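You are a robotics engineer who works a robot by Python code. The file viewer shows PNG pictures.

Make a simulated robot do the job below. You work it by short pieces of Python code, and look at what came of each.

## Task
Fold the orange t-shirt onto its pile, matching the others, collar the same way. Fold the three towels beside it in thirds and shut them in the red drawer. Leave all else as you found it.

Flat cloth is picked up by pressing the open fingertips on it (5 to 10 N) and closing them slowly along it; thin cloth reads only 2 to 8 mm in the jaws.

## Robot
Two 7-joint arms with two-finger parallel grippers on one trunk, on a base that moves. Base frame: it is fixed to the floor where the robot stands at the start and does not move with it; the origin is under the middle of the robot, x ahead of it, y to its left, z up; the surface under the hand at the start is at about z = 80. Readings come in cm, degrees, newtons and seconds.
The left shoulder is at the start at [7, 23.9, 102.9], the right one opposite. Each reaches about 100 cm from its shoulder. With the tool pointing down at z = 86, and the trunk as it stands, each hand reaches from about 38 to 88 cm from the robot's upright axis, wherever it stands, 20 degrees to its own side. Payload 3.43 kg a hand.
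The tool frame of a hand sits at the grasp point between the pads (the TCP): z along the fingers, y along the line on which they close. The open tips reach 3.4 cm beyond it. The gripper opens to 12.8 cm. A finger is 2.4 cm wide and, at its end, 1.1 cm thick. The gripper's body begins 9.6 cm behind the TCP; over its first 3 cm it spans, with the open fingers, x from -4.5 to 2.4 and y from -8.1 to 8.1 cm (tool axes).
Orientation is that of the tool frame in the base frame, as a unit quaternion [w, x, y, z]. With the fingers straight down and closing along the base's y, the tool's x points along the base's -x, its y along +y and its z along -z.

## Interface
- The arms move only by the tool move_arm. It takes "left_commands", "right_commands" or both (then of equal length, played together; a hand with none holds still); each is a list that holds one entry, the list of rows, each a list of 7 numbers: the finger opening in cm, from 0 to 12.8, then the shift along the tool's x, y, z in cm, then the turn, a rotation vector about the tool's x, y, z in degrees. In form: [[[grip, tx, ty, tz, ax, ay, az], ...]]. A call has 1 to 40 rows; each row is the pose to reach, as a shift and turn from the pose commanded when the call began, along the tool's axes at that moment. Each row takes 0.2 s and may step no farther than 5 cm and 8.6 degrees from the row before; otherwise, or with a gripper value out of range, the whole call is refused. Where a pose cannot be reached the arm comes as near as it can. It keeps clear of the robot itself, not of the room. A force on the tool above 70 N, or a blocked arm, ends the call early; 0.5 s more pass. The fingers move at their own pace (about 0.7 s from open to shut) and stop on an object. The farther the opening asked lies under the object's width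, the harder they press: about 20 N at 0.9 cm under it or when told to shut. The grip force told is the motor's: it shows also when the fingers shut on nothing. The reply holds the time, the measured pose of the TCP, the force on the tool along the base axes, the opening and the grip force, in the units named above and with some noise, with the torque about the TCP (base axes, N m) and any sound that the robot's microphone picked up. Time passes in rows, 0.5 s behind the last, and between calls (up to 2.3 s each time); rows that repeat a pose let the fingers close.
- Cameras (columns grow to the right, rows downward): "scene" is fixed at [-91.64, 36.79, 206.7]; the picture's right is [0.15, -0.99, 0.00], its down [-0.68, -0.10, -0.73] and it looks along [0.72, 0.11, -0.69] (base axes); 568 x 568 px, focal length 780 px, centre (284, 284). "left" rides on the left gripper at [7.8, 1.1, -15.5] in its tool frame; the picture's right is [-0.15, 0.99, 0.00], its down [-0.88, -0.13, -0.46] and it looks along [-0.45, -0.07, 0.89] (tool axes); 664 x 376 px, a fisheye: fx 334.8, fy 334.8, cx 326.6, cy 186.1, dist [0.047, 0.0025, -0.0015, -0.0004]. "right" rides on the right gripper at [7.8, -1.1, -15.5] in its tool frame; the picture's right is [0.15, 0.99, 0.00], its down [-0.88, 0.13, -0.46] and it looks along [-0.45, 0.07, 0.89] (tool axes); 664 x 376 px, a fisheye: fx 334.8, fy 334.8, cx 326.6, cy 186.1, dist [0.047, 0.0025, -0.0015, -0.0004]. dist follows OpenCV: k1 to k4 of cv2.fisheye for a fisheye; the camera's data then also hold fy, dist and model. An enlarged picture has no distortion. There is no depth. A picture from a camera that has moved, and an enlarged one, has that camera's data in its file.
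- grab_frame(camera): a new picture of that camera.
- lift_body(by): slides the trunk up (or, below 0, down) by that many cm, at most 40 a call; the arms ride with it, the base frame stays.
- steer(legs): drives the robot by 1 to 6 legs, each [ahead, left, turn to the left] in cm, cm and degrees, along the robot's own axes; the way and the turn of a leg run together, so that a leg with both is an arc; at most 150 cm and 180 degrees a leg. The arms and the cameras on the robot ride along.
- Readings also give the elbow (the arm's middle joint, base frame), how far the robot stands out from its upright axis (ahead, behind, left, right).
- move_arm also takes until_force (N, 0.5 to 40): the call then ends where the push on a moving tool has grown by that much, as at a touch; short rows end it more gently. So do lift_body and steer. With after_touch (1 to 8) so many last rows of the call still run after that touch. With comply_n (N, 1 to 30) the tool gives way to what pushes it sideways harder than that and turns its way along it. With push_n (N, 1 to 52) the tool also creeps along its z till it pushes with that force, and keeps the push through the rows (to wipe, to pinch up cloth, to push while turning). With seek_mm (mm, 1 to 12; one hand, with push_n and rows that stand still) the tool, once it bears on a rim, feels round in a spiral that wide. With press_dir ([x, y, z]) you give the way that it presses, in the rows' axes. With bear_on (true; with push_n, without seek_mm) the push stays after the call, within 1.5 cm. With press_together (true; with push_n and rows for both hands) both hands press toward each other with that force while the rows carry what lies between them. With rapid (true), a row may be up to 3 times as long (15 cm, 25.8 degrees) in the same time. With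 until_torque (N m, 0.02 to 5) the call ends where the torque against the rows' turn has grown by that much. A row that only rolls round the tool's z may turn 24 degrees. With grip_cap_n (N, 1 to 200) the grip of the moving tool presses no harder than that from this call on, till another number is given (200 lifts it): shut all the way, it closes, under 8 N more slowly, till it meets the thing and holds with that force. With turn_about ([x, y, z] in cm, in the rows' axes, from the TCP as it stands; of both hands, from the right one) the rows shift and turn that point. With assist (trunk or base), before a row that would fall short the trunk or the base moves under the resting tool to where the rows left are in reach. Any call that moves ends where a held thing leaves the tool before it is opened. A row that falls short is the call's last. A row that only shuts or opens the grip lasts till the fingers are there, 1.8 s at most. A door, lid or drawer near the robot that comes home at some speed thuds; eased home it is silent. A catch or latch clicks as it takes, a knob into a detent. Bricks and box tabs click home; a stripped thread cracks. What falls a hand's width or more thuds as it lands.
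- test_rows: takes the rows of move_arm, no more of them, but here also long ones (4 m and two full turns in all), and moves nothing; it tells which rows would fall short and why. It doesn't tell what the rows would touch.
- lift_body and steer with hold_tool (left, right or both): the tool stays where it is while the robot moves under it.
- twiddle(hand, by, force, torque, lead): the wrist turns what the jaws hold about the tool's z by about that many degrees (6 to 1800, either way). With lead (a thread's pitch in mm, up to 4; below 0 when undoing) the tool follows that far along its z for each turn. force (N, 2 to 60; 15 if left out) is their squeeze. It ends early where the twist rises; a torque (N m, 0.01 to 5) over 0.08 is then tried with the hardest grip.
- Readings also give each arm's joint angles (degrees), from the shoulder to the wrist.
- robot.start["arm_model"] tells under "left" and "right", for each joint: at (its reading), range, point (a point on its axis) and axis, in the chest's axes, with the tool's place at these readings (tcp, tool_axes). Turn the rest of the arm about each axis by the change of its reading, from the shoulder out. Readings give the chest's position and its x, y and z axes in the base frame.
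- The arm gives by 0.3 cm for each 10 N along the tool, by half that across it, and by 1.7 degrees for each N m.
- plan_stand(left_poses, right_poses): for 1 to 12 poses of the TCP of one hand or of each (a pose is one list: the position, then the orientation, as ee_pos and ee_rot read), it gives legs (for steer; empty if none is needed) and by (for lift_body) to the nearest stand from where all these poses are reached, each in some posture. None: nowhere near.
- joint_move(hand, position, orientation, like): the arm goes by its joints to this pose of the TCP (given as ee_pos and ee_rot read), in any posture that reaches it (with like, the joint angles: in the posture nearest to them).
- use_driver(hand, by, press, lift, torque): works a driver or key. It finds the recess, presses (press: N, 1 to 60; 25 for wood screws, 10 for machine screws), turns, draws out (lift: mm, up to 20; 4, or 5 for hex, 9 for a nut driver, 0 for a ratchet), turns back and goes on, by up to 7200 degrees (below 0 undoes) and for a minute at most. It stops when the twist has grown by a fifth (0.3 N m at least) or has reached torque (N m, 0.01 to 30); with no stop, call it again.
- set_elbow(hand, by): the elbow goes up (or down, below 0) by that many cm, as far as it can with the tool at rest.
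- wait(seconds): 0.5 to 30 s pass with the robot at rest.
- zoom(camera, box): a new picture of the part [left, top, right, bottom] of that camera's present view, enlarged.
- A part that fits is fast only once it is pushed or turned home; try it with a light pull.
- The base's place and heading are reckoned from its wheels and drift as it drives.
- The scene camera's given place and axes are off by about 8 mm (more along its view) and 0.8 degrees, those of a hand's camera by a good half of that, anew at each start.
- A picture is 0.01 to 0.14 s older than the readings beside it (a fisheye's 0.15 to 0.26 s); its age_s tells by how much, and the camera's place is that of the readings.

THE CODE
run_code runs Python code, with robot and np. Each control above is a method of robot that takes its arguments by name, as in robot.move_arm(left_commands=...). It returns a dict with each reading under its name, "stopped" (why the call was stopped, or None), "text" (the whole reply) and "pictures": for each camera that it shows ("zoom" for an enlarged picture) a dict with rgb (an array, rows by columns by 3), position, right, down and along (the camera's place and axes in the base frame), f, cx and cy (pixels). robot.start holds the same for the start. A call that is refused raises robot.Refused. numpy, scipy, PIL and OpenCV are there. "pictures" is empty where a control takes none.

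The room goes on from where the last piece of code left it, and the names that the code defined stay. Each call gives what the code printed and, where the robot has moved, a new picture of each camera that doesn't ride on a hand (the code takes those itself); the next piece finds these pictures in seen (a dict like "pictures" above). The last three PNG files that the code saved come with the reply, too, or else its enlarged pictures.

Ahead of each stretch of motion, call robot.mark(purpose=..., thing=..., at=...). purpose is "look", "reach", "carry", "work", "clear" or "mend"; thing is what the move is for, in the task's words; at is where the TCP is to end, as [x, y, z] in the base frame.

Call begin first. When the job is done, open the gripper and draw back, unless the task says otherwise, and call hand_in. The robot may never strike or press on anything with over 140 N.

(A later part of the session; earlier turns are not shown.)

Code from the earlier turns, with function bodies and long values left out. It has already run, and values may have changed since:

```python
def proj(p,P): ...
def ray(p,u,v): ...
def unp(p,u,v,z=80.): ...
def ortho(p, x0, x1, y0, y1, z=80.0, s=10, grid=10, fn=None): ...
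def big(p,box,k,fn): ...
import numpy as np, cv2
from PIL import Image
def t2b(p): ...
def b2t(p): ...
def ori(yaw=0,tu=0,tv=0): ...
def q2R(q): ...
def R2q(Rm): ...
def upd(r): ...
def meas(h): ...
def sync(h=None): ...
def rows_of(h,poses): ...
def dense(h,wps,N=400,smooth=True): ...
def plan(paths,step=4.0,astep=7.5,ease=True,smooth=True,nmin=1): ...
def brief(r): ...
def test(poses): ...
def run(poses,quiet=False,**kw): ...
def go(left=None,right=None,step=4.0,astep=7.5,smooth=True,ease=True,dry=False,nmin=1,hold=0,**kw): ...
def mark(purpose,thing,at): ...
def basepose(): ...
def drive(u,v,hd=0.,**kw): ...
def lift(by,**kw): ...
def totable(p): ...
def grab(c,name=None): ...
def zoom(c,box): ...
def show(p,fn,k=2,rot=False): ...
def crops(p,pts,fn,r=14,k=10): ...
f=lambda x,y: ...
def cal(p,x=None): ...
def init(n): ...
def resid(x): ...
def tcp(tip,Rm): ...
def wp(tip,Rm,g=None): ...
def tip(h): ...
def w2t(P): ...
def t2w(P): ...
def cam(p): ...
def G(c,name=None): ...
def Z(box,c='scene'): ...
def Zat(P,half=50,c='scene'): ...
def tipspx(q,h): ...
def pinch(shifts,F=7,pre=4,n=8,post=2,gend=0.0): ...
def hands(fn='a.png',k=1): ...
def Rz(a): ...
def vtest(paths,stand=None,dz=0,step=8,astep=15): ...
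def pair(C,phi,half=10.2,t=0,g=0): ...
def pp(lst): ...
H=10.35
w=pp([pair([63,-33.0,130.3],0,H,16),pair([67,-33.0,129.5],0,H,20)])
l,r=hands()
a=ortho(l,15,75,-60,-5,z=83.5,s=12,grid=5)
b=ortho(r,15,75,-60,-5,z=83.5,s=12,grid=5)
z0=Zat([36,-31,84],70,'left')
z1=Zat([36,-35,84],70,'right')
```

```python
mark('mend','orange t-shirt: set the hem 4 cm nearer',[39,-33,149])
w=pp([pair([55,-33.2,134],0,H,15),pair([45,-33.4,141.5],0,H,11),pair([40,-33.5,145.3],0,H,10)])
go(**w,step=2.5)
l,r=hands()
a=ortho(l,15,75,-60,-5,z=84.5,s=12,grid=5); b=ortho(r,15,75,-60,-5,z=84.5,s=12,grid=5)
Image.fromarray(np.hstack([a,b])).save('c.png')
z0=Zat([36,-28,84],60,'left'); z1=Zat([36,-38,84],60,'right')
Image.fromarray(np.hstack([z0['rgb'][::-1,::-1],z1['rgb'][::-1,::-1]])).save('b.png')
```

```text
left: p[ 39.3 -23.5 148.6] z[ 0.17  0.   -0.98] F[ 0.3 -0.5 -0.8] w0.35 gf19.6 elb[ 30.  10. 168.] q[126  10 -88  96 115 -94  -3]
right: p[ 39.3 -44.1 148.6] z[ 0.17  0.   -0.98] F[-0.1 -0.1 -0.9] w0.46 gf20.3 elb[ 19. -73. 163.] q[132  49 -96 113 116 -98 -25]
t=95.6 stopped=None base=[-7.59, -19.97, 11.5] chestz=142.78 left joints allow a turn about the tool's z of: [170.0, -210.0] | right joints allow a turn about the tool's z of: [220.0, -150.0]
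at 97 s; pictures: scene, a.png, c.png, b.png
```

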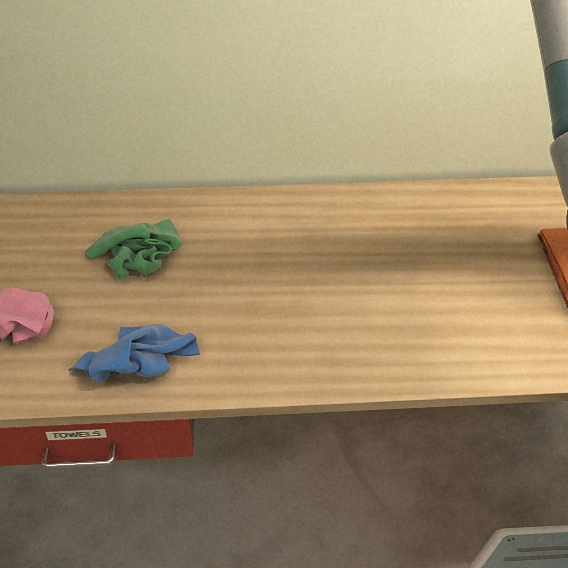

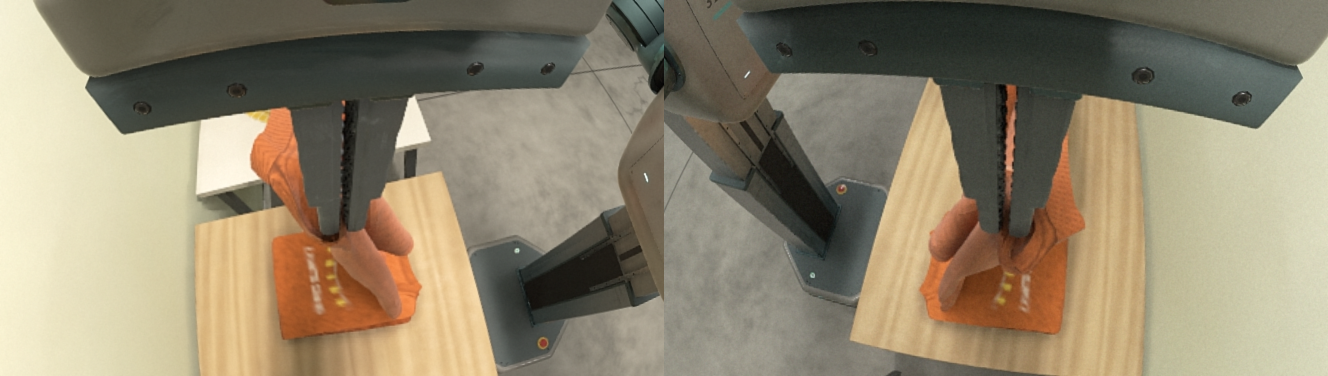

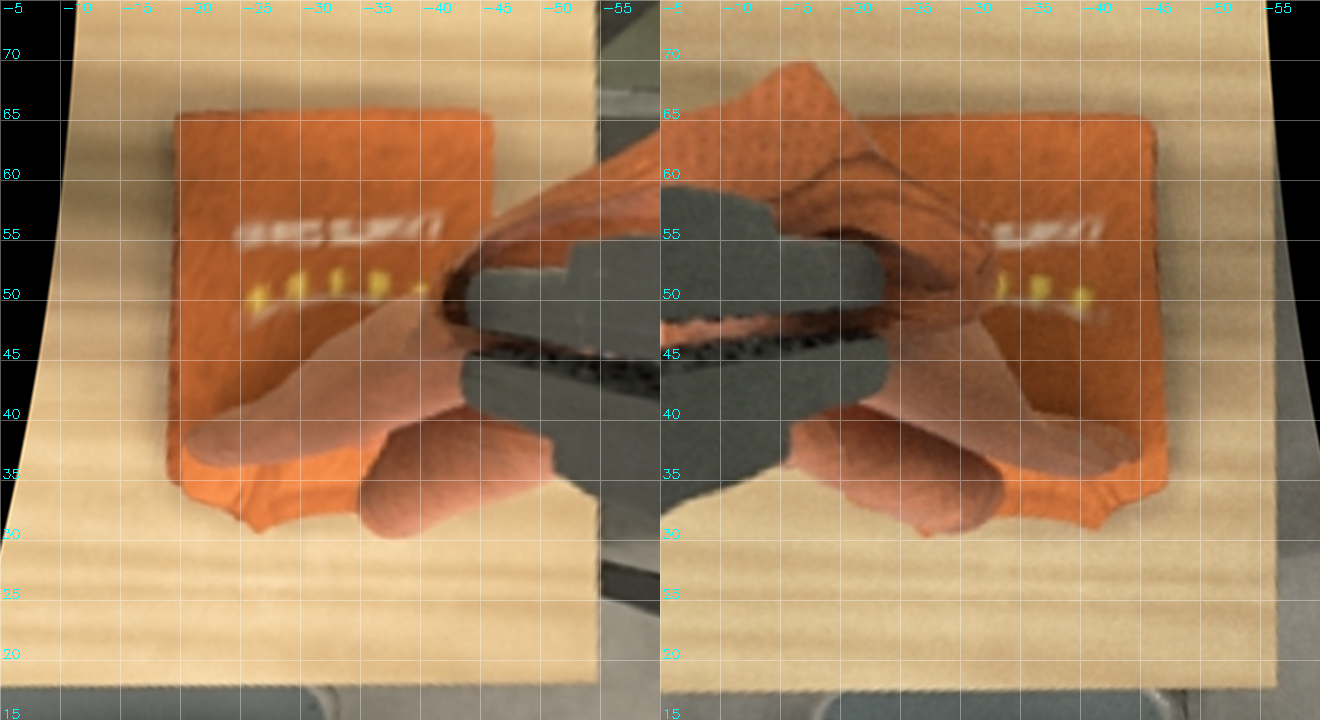

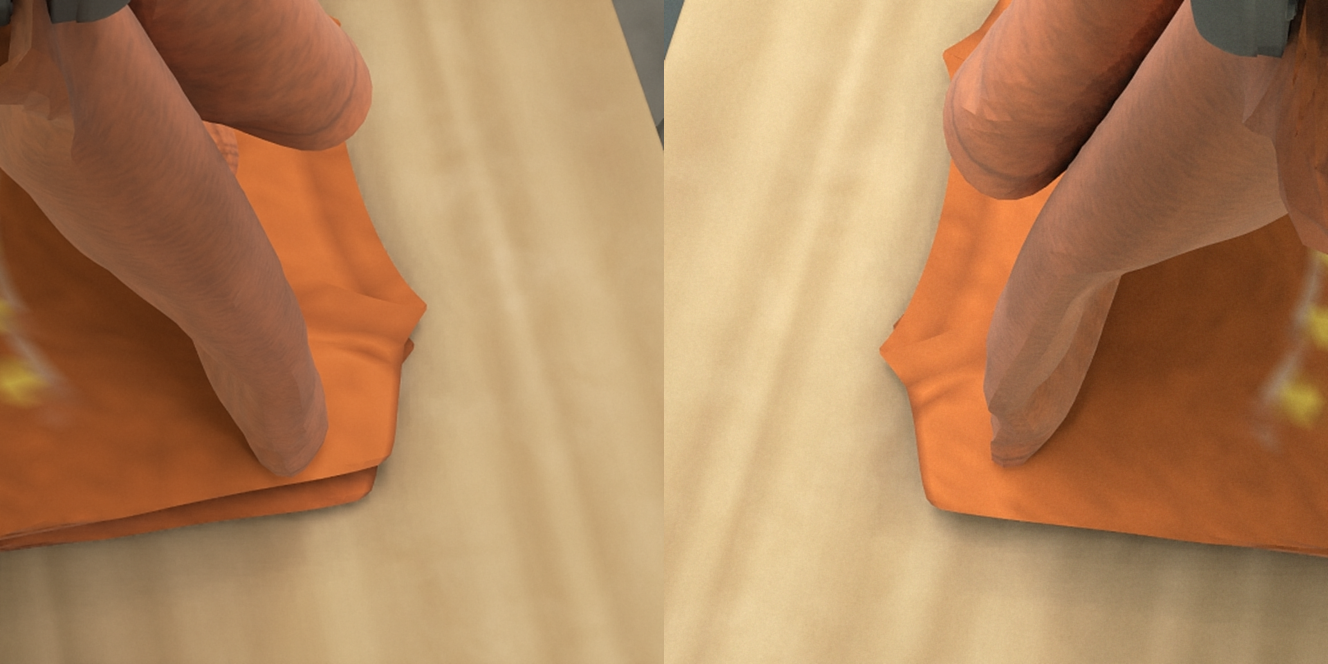

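```python
w=pp([pair([39,-33.3,147.8],0,H,10),pair([37.3,-33.3,148.3],0,H,10)])
go(**w,step=1.3)
l,r=hands()
a=ortho(l,15,75,-60,-5,z=84.5,s=12,grid=5); b=ortho(r,15,75,-60,-5,z=84.5,s=12,grid=5)
Image.fromarray(np.hstack([a,b])).save('c.png')
z0=Zat([36,-28,84],60,'left'); z1=Zat([36,-38,84],60,'right')
Image.fromarray(np.hstack([z0['rgb'][::-1,::-1],z1['rgb'][::-1,::-1]])).save('b.png')
```

```text
left: p[ 36.6 -23.3 151.6] z[ 0.17  0.   -0.98] F[ 0.  -0.3 -0.8] w0.35 gf20.1 elb[ 29.  10. 170.] q[128  10 -85  97 119 -96  -1]
right: p[ 36.6 -44.  151.6] z[ 0.17  0.   -0.98] F[ 0.  0. -1.] w0.46 gf19.8 elb[ 18. -73. 164.] q[ 134   49  -94  113  120 -101  -24]
t=99.1 stopped=None base=[-7.59, -19.97, 11.5] chestz=142.78 left joints allow a turn about the tool's z of: [170.0, -210.0] | right joints allow a turn about the tool's z of: [220.0, -150.0]
at 100 s; pictures: scene, a.png, c.png, b.png
```

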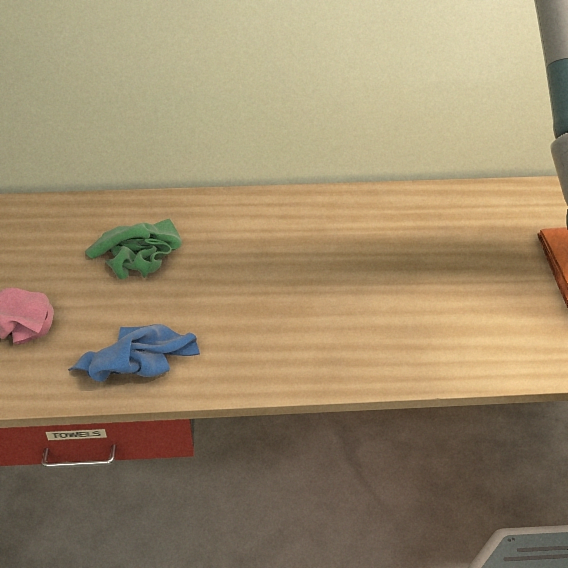

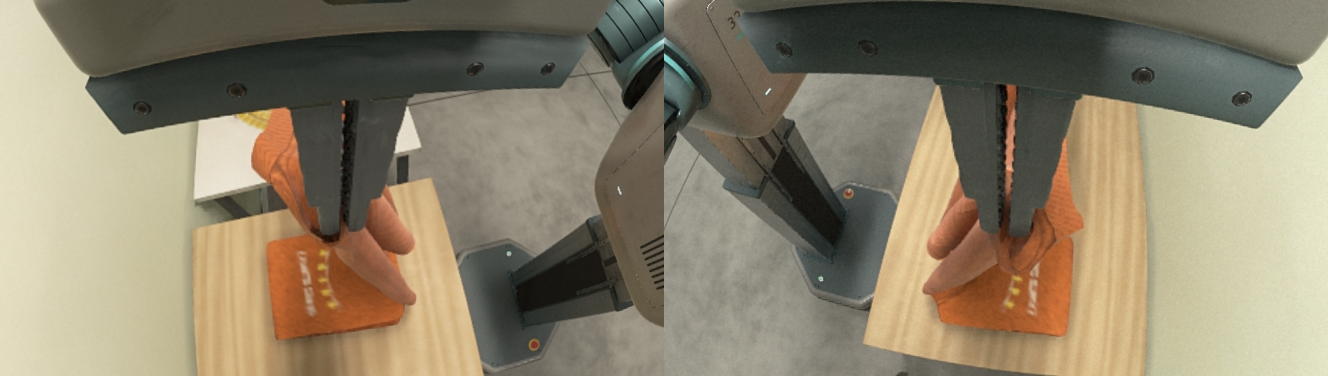

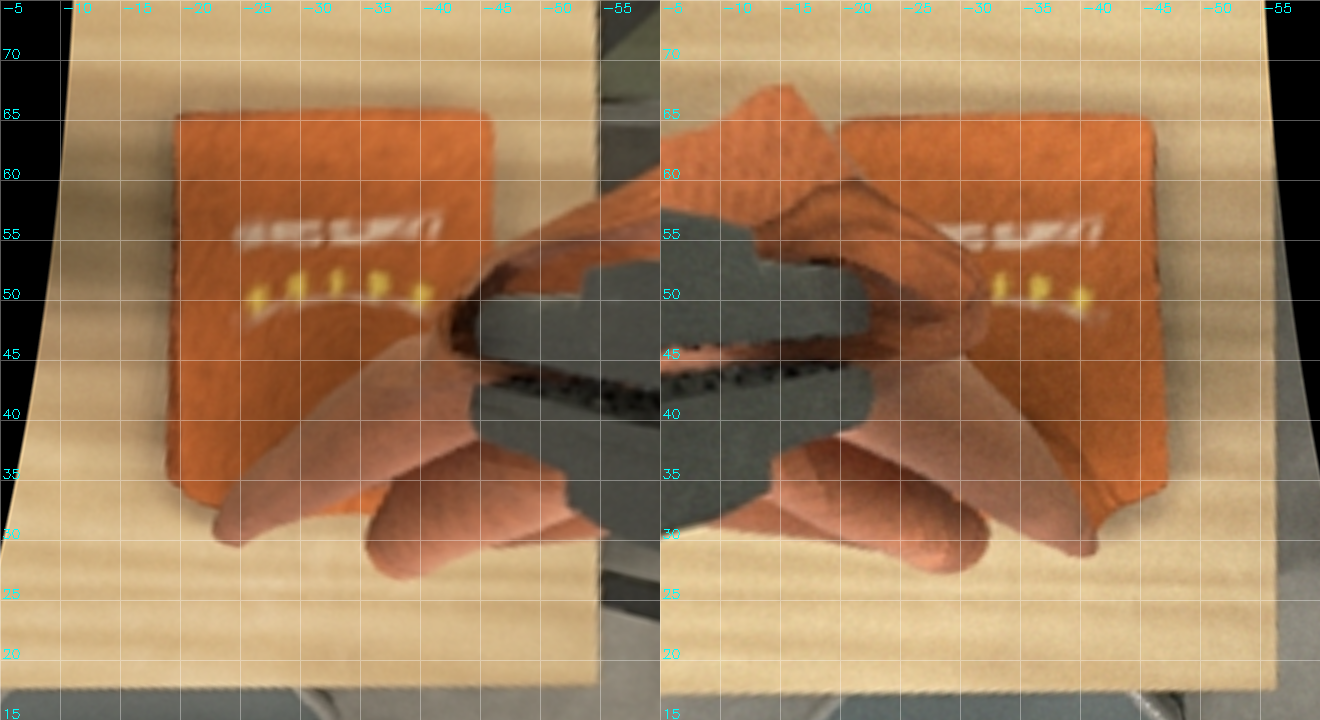

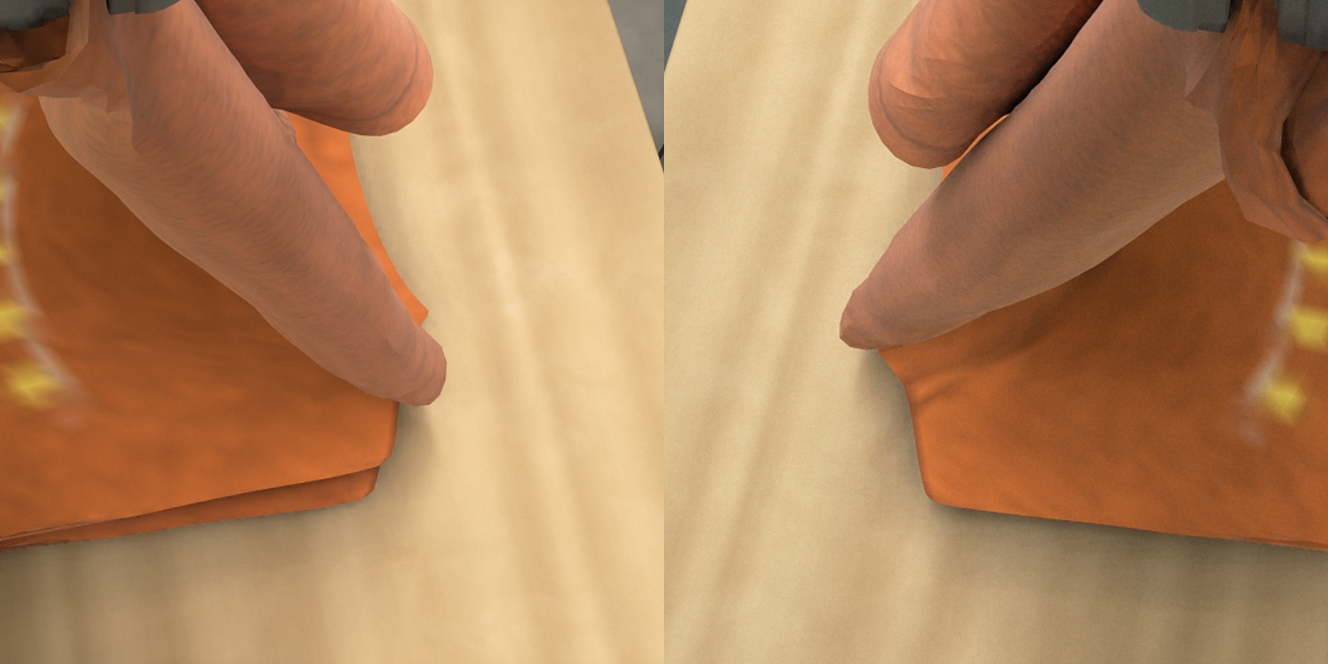

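```python
mark('carry','orange t-shirt onto its pile',[51,-33,134])
w=pp([pair([36.8,-33.3,145.5],0,H,10),pair([39,-33.3,142],0,H,10),pair([44.5,-33.2,137],0,H,10),pair([52,-33.1,130.5],0,H,11)])
go(**w,step=1.8)
l,r=hands()
a=ortho(l,15,75,-60,-5,z=83.5,s=12,grid=5); b=ortho(r,15,75,-60,-5,z=83.5,s=12,grid=5)
Image.fromarray(np.hstack([a,b])).save('c.png')
z0=Zat([38,-31,84],70,'left'); z1=Zat([38,-35,84],70,'right')
Image.fromarray(np.hstack([z0['rgb'][::-1,::-1],z1['rgb'][::-1,::-1]])).save('b.png')
```

```text
left: p[ 51.2 -23.  133.9] z[ 0.19  0.   -0.98] F[-0.4 -0.  -0.7] w0.35 gf19.5 elb[ 36.   9. 158.] q[112   9 -98  89 100 -84 -12]
right: p[ 51.2 -43.8 133.8] z[ 0.19  0.   -0.98] F[-0.6  0.7  0.1] w0.46 gf20.3 elb[ 26. -71. 156.] q[ 115   45 -102  105   99  -85  -32]
t=103.9 stopped=None base=[-7.59, -19.97, 11.5] chestz=142.82 left joints allow a turn about the tool's z of: [160.0, -210.0] | right joints allow a turn about the tool's z of: [210.0, -140.0]
at 105 s; pictures: scene, a.png, c.png, b.png
```

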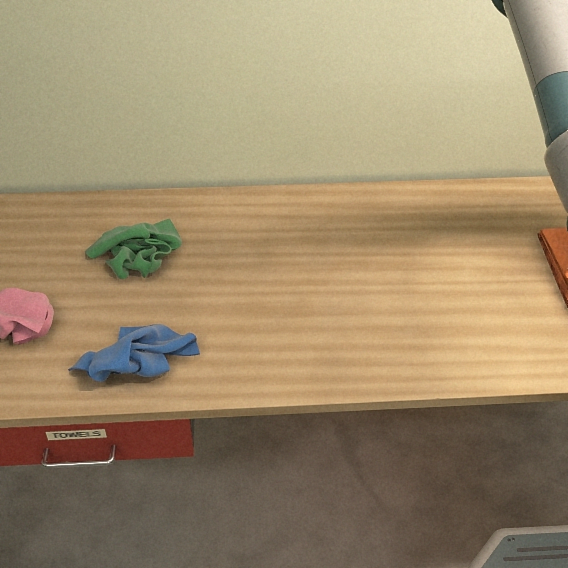

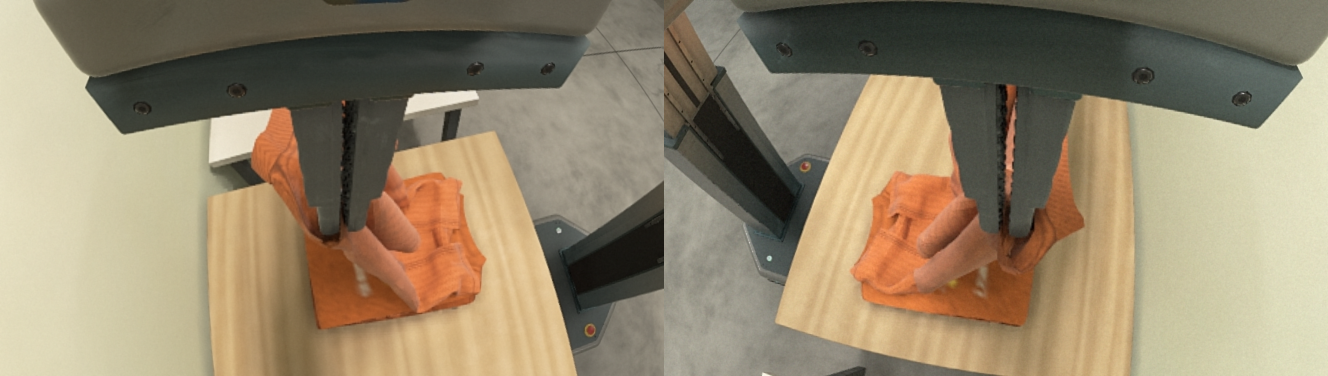

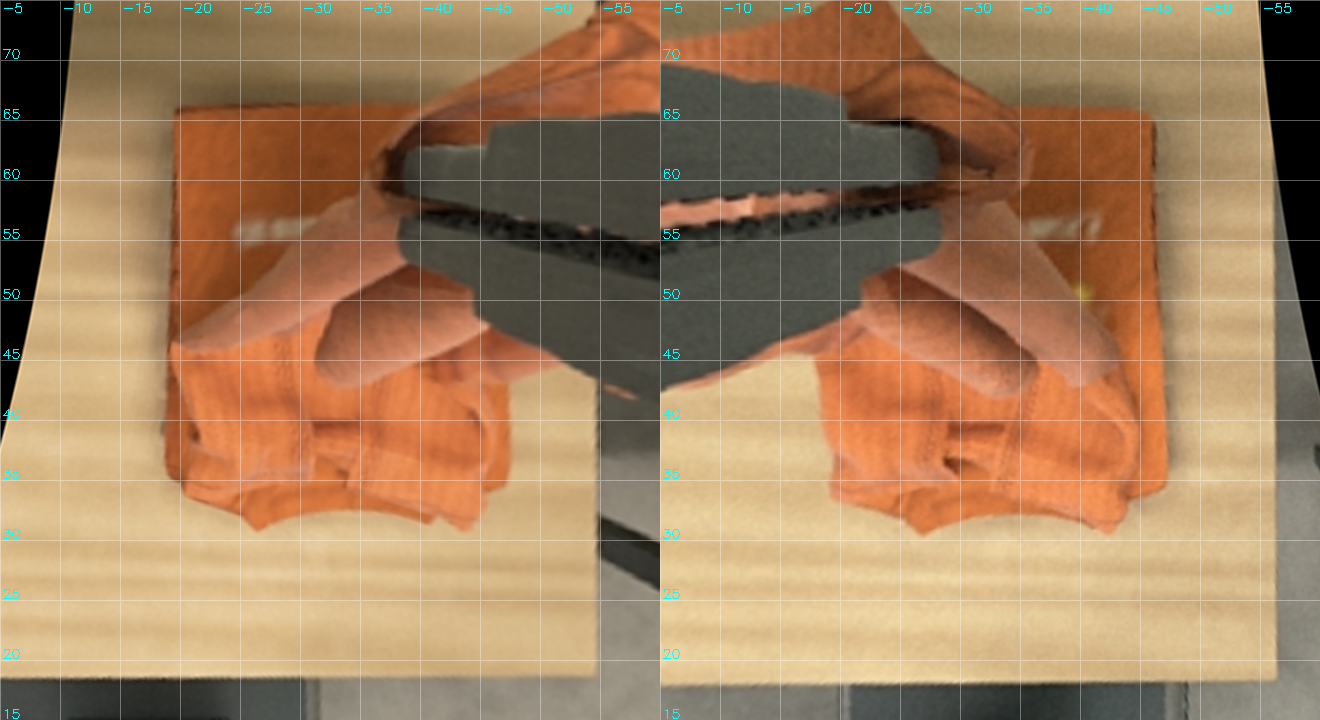

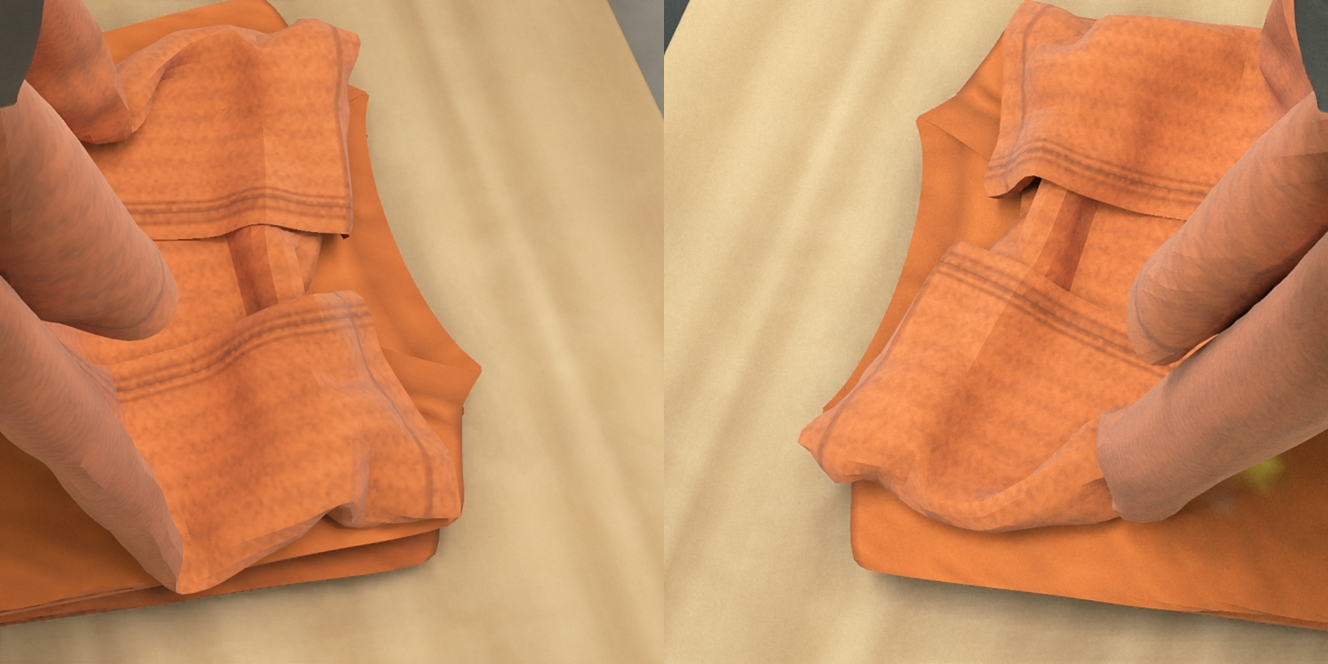

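```python
w=pp([pair([56,-33.2,131.5],0,H,12),pair([59,-33.2,132],0,H,14)])
go(**w,step=1.2)
def lookpile(z=83.5):
    l,r=hands()
    a=ortho(l,15,75,-60,-5,z=z,s=12,grid=5); b=ortho(r,15,75,-60,-5,z=z,s=12,grid=5)
    Image.fromarray(np.hstack([a,b])).save('c.png')
    z0=Zat([40,-31,84],70,'left'); z1=Zat([40,-35,84],70,'right')
    Image.fromarray(np.hstack([z0['rgb'][::-1,::-1],z1['rgb'][::-1,::-1]])).save('b.png')
    return l,r
l,r=lookpile()
```

```text
left: p[ 58.1 -23.1 135.2] z[ 0.24  0.   -0.97] F[-0.4 -0.  -0.7] w0.35 gf19.6 elb[ 36.   7. 158.] q[111   6 -98  76  98 -84 -21]
right: p[ 58.  -43.8 135.2] z[ 0.24 -0.   -0.97] F[-1.2  0.2 -1.2] w0.46 gf20.7 elb[ 28. -68. 156.] q[ 114   40 -102   93   97  -84  -39]
t=107.2 stopped=None base=[-7.59, -19.97, 11.5] chestz=142.81 left joints allow a turn about the tool's z of: [150.0, -200.0] | right joints allow a turn about the tool's z of: [210.0, -130.0]
at 108 s; pictures: scene, a.png, c.png, b.png
```

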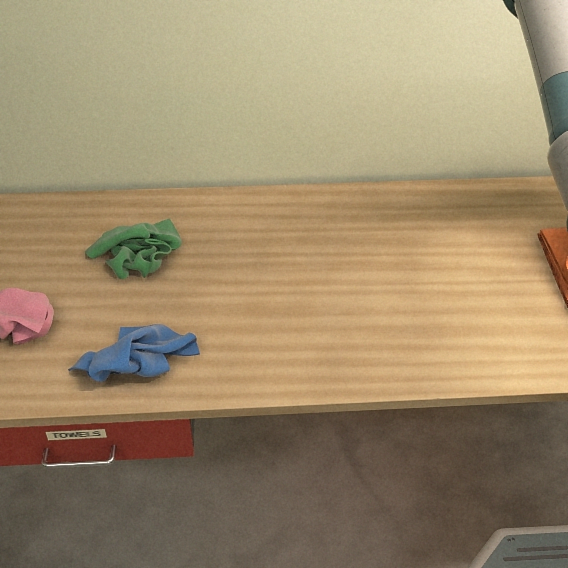

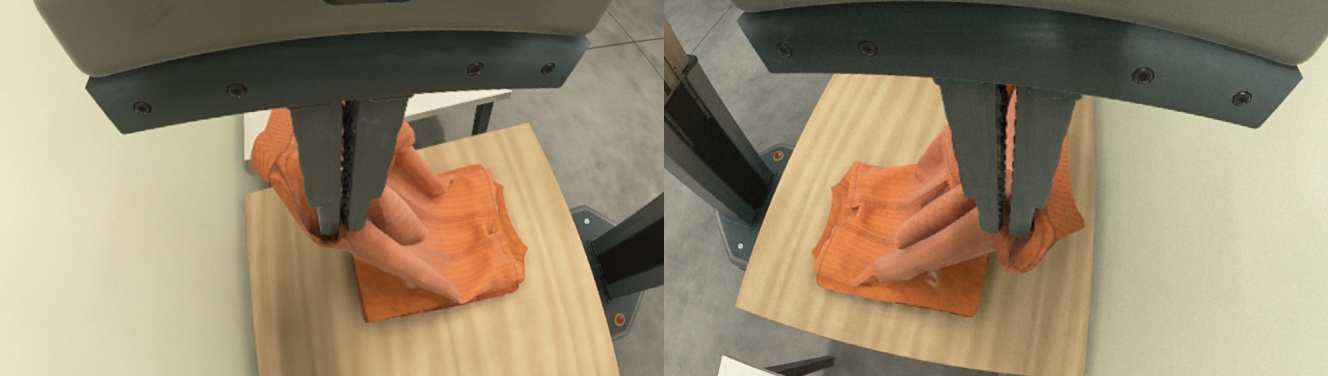

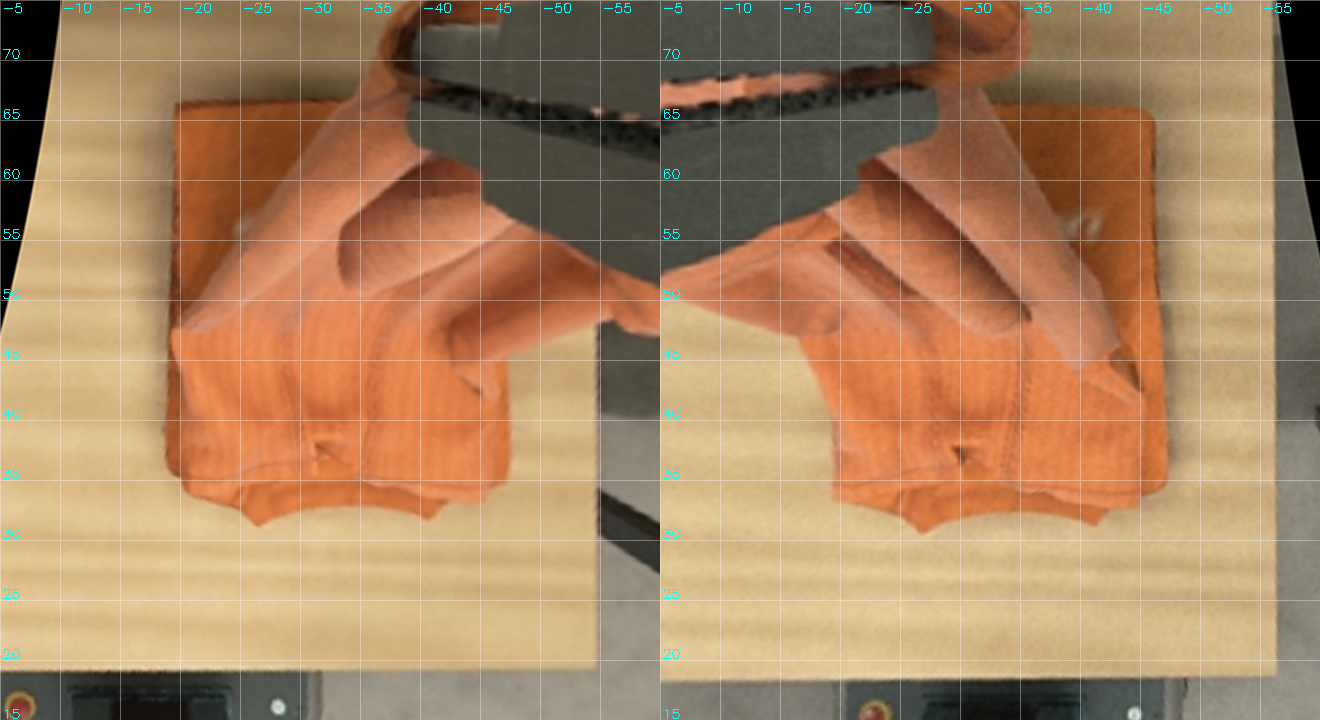

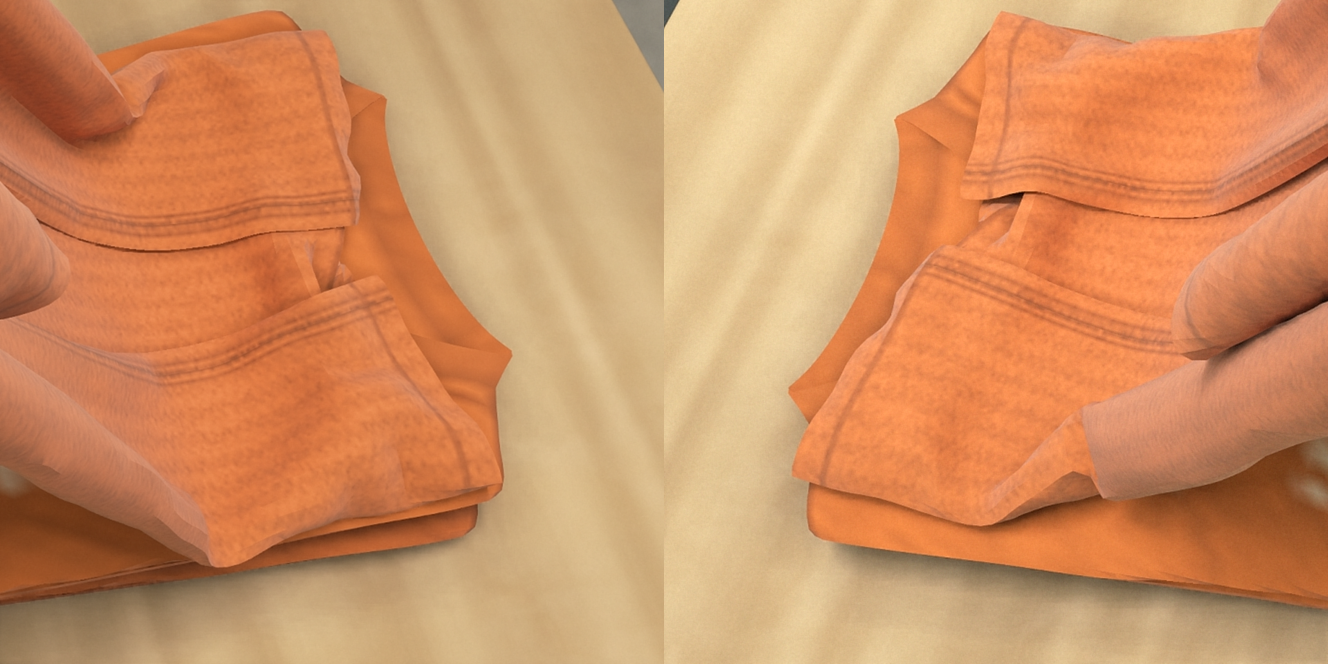

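```python
w=pp([pair([63,-33.7,129],0,H,17),pair([68,-33.9,124],0,H,20)])
go(**w,step=1.6,astep=3)
l,r=lookpile()
z0=Zat([48,-31,84],80,'left'); z1=Zat([48,-35,84],80,'right')
Image.fromarray(np.hstack([z0['rgb'][::-1,::-1],z1['rgb'][::-1,::-1]])).save('b.png')
```

```text
left: p[ 66.7 -23.8 127.2] z[ 0.34  0.   -0.94] F[-0.4 -0.3 -0.8] w0.35 gf19.7 elb[ 38.   4. 152.] q[ 103    2 -103   63   89  -75  -28]
right: p[ 66.7 -44.6 127.2] z[ 0.34  0.   -0.94] F[-0.5 -0.2 -1. ] w0.46 gf19.7 elb[ 31. -65. 151.] q[ 104   36 -104   82   88  -72  -44]
t=110.4 stopped=None base=[-7.59, -19.97, 11.5] chestz=142.87 left joints allow a turn about the tool's z of: [140.0, -200.0] | right joints allow a turn about the tool's z of: [210.0, -120.0]
at 111 s; pictures: scene, a.png, c.png, b.png
```

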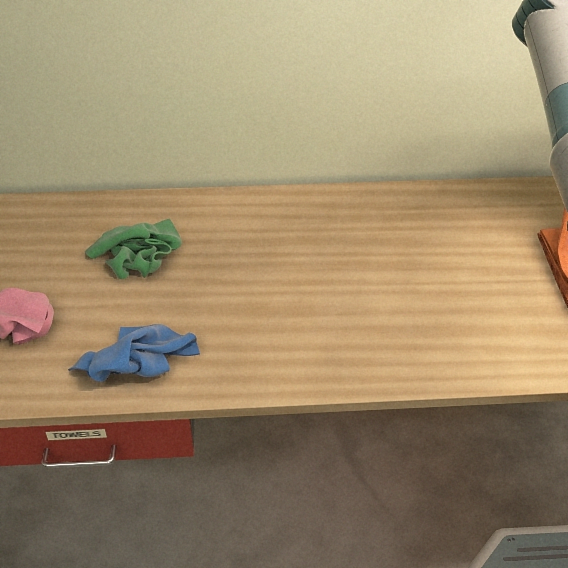

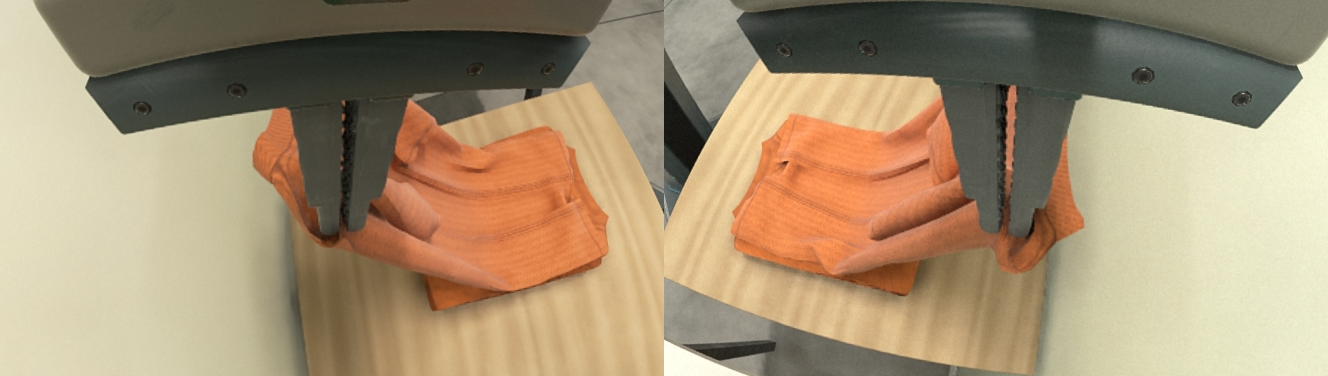

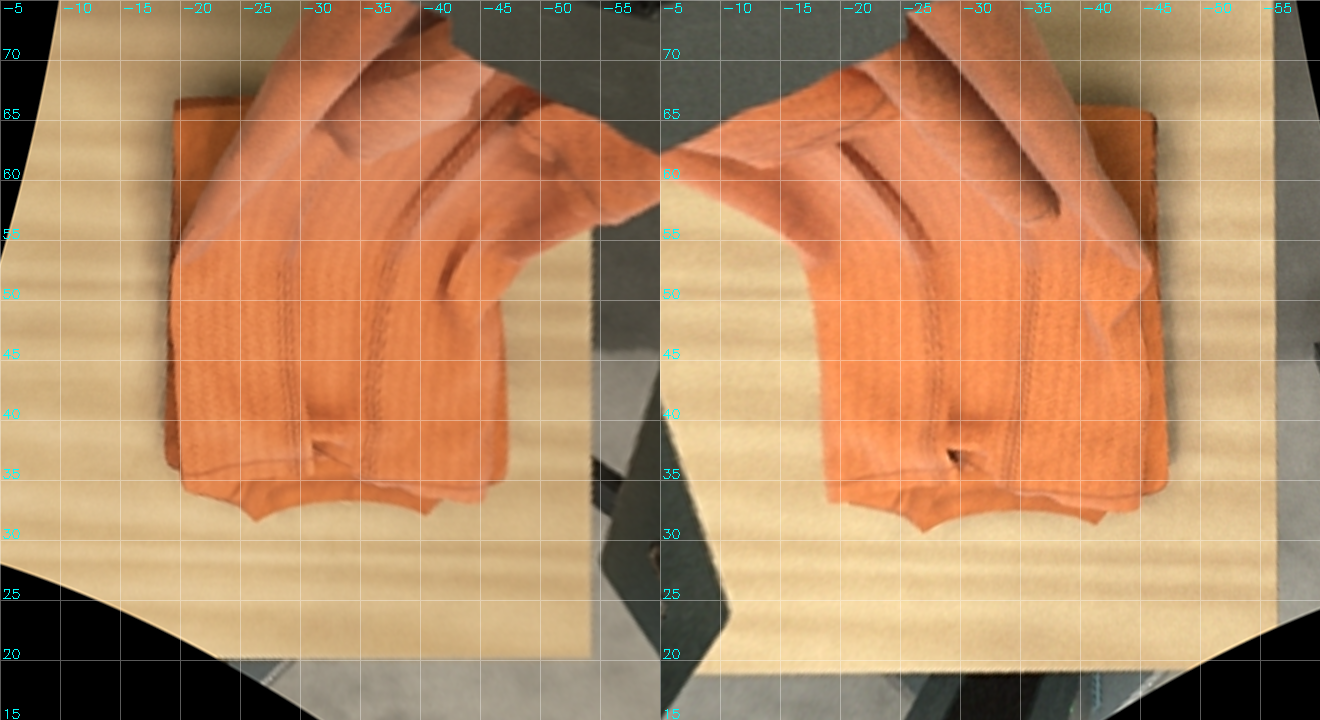

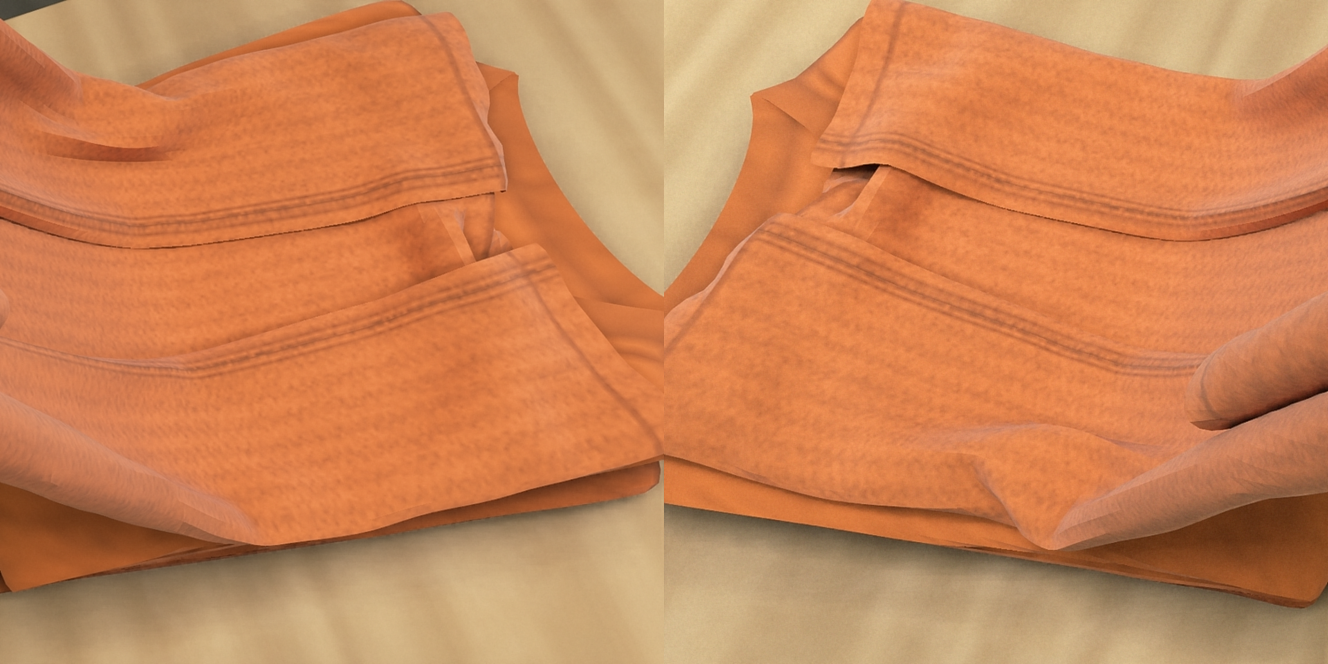

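```python
w=pp([pair([70,-33.6,117],0,H,22),pair([69,-33.3,112],0,H,24),pair([63,-33.2,108.5],0,H,31),pair([54,-33.2,102.5],0,H,42),pair([46,-33.3,95.5],0,H,54),pair([40.3,-33.4,89.5],0,H,64)])
r=go(**w,step=2.4,astep=5,dry=True)
if 'every row' in r['text']:
    mark('work','orange t-shirt: fold the collar half over',[37,-33.4,91])
    go(**w,step=2.4,astep=5)
    l,r=hands()
    a=ortho(l,15,75,-60,-5,z=84,s=12,grid=5); b=ortho(r,15,75,-60,-5,z=84,s=12,grid=5)
    Image.fromarray(np.hstack([a,b])).save('c.png')
    show(Z([470,190,568,330]),'b.png',1.4)
```

```text
23 rows: every row is in reach
left: p[ 37.2 -23.3  90.9] z[ 0.9   0.   -0.44] F[-0.5  0.4 -0.5] w0.32 gf19.8 elb[ 31.   2. 118.] q[  58   -2 -132  101   -3 -106   41]
right: p[ 37.3 -44.   91. ] z[ 0.9  -0.   -0.44] F[-2.3 -1.7  0.6] w0.41 gf20.3 elb[ 18. -72. 120.] q[  48   47 -120  118  -37  -84   30]
t=117.0 stopped=None base=[-7.59, -19.97, 11.5] chestz=142.71 left joints allow a turn about the tool's z of: [230.0, -200.0] | right joints allow a turn about the tool's z of: [280.0, -220.0]
at 118 s; pictures: scene, a.png, c.png, b.png
```

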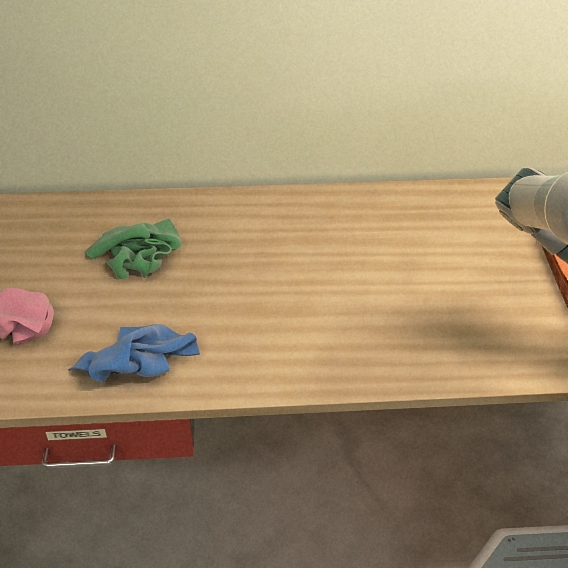

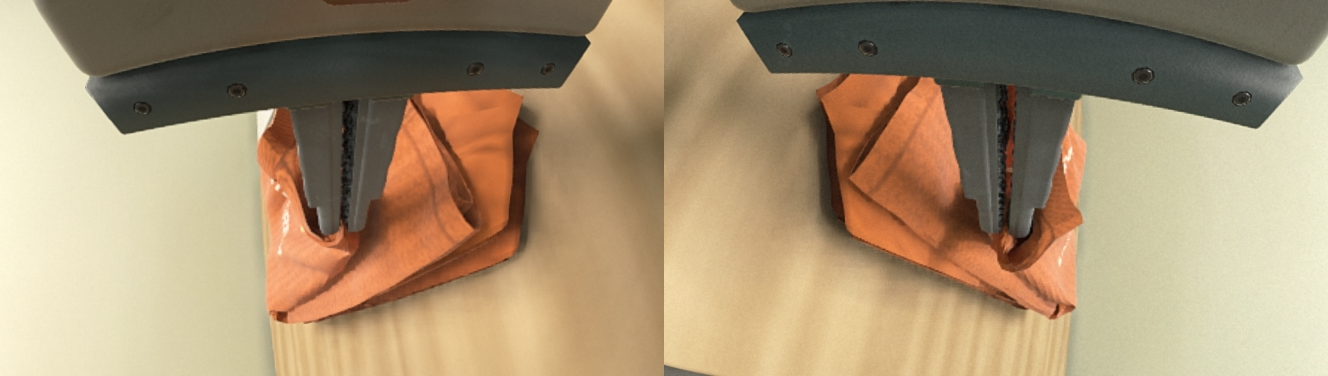

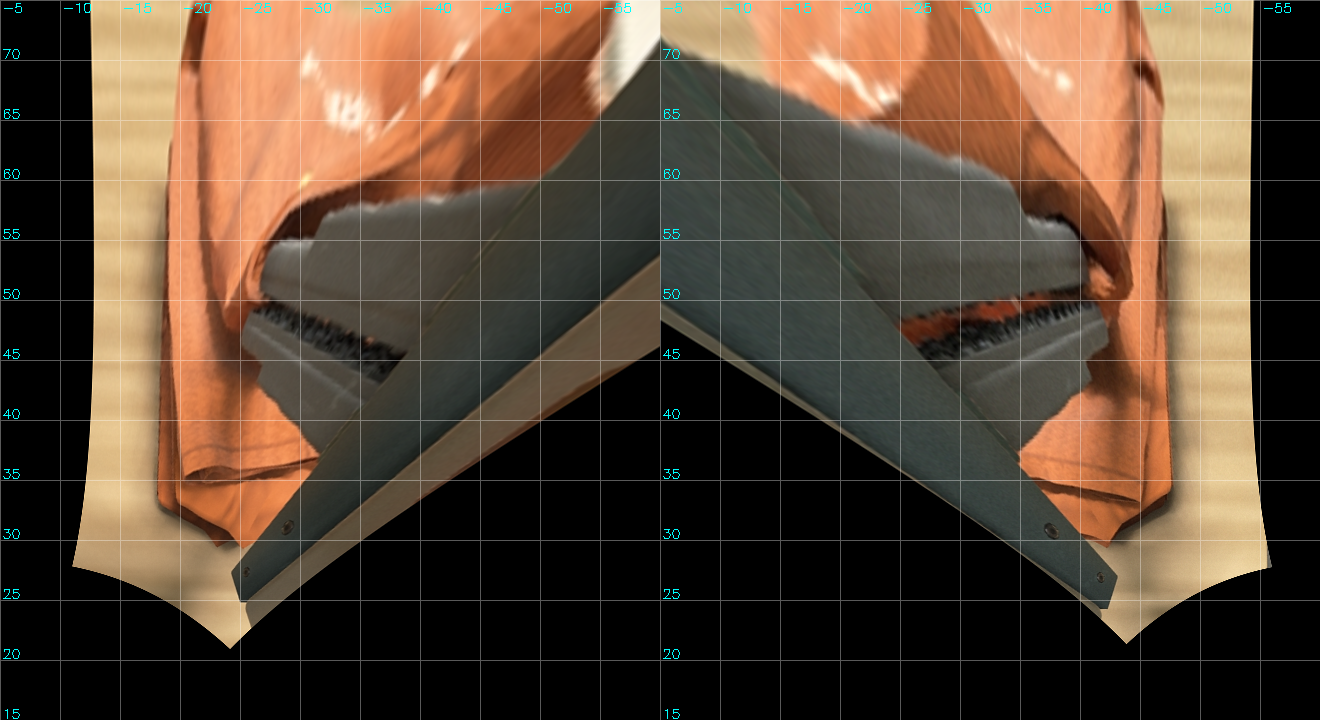

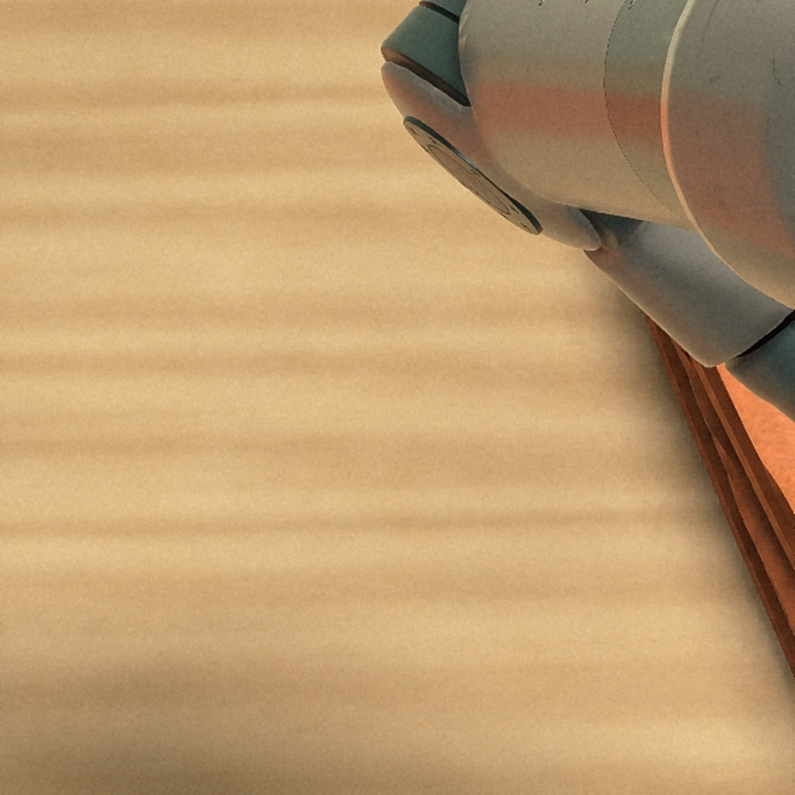

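```python
def marks(q,pts,col=(0,255,255)):
    im=q['rgb'].copy()
    for P in pts:
        u,v=proj(q,P)
        if abs(u)<5000: cv2.circle(im,(int(round(u)),int(round(v))),3,col,-1)
    return im
z0=Z([300,30,420,150],'left'); z1=Z([240,30,360,150],'right')
a=marks(z0,[(66,-19.5,z) for z in(80,83,85,87)]+[(60,-19.5,83),(55,-19.5,83)]); b=marks(z1,[(66.3,-46.3,z) for z in(80,83,85,87)]+[(60,-46.3,83),(55,-46.5,83)])
Image.fromarray(np.hstack([a[::-1,::-1],b[::-1,::-1]])).save('b.png')
z0=Z([280,100,440,260],'left'); z1=Z([220,100,380,260],'right')
Image.fromarray(np.hstack([z0['rgb'][::-1,::-1],z1['rgb'][::-1,::-1]])).save('a.png')
print(l['position'],r['position'])
```

```text
[ 23.76543511 -15.4987468   99.08809414] [ 24.34832535 -51.68251257  98.17893916]
at 121 s; pictures: b.png, a.png
```

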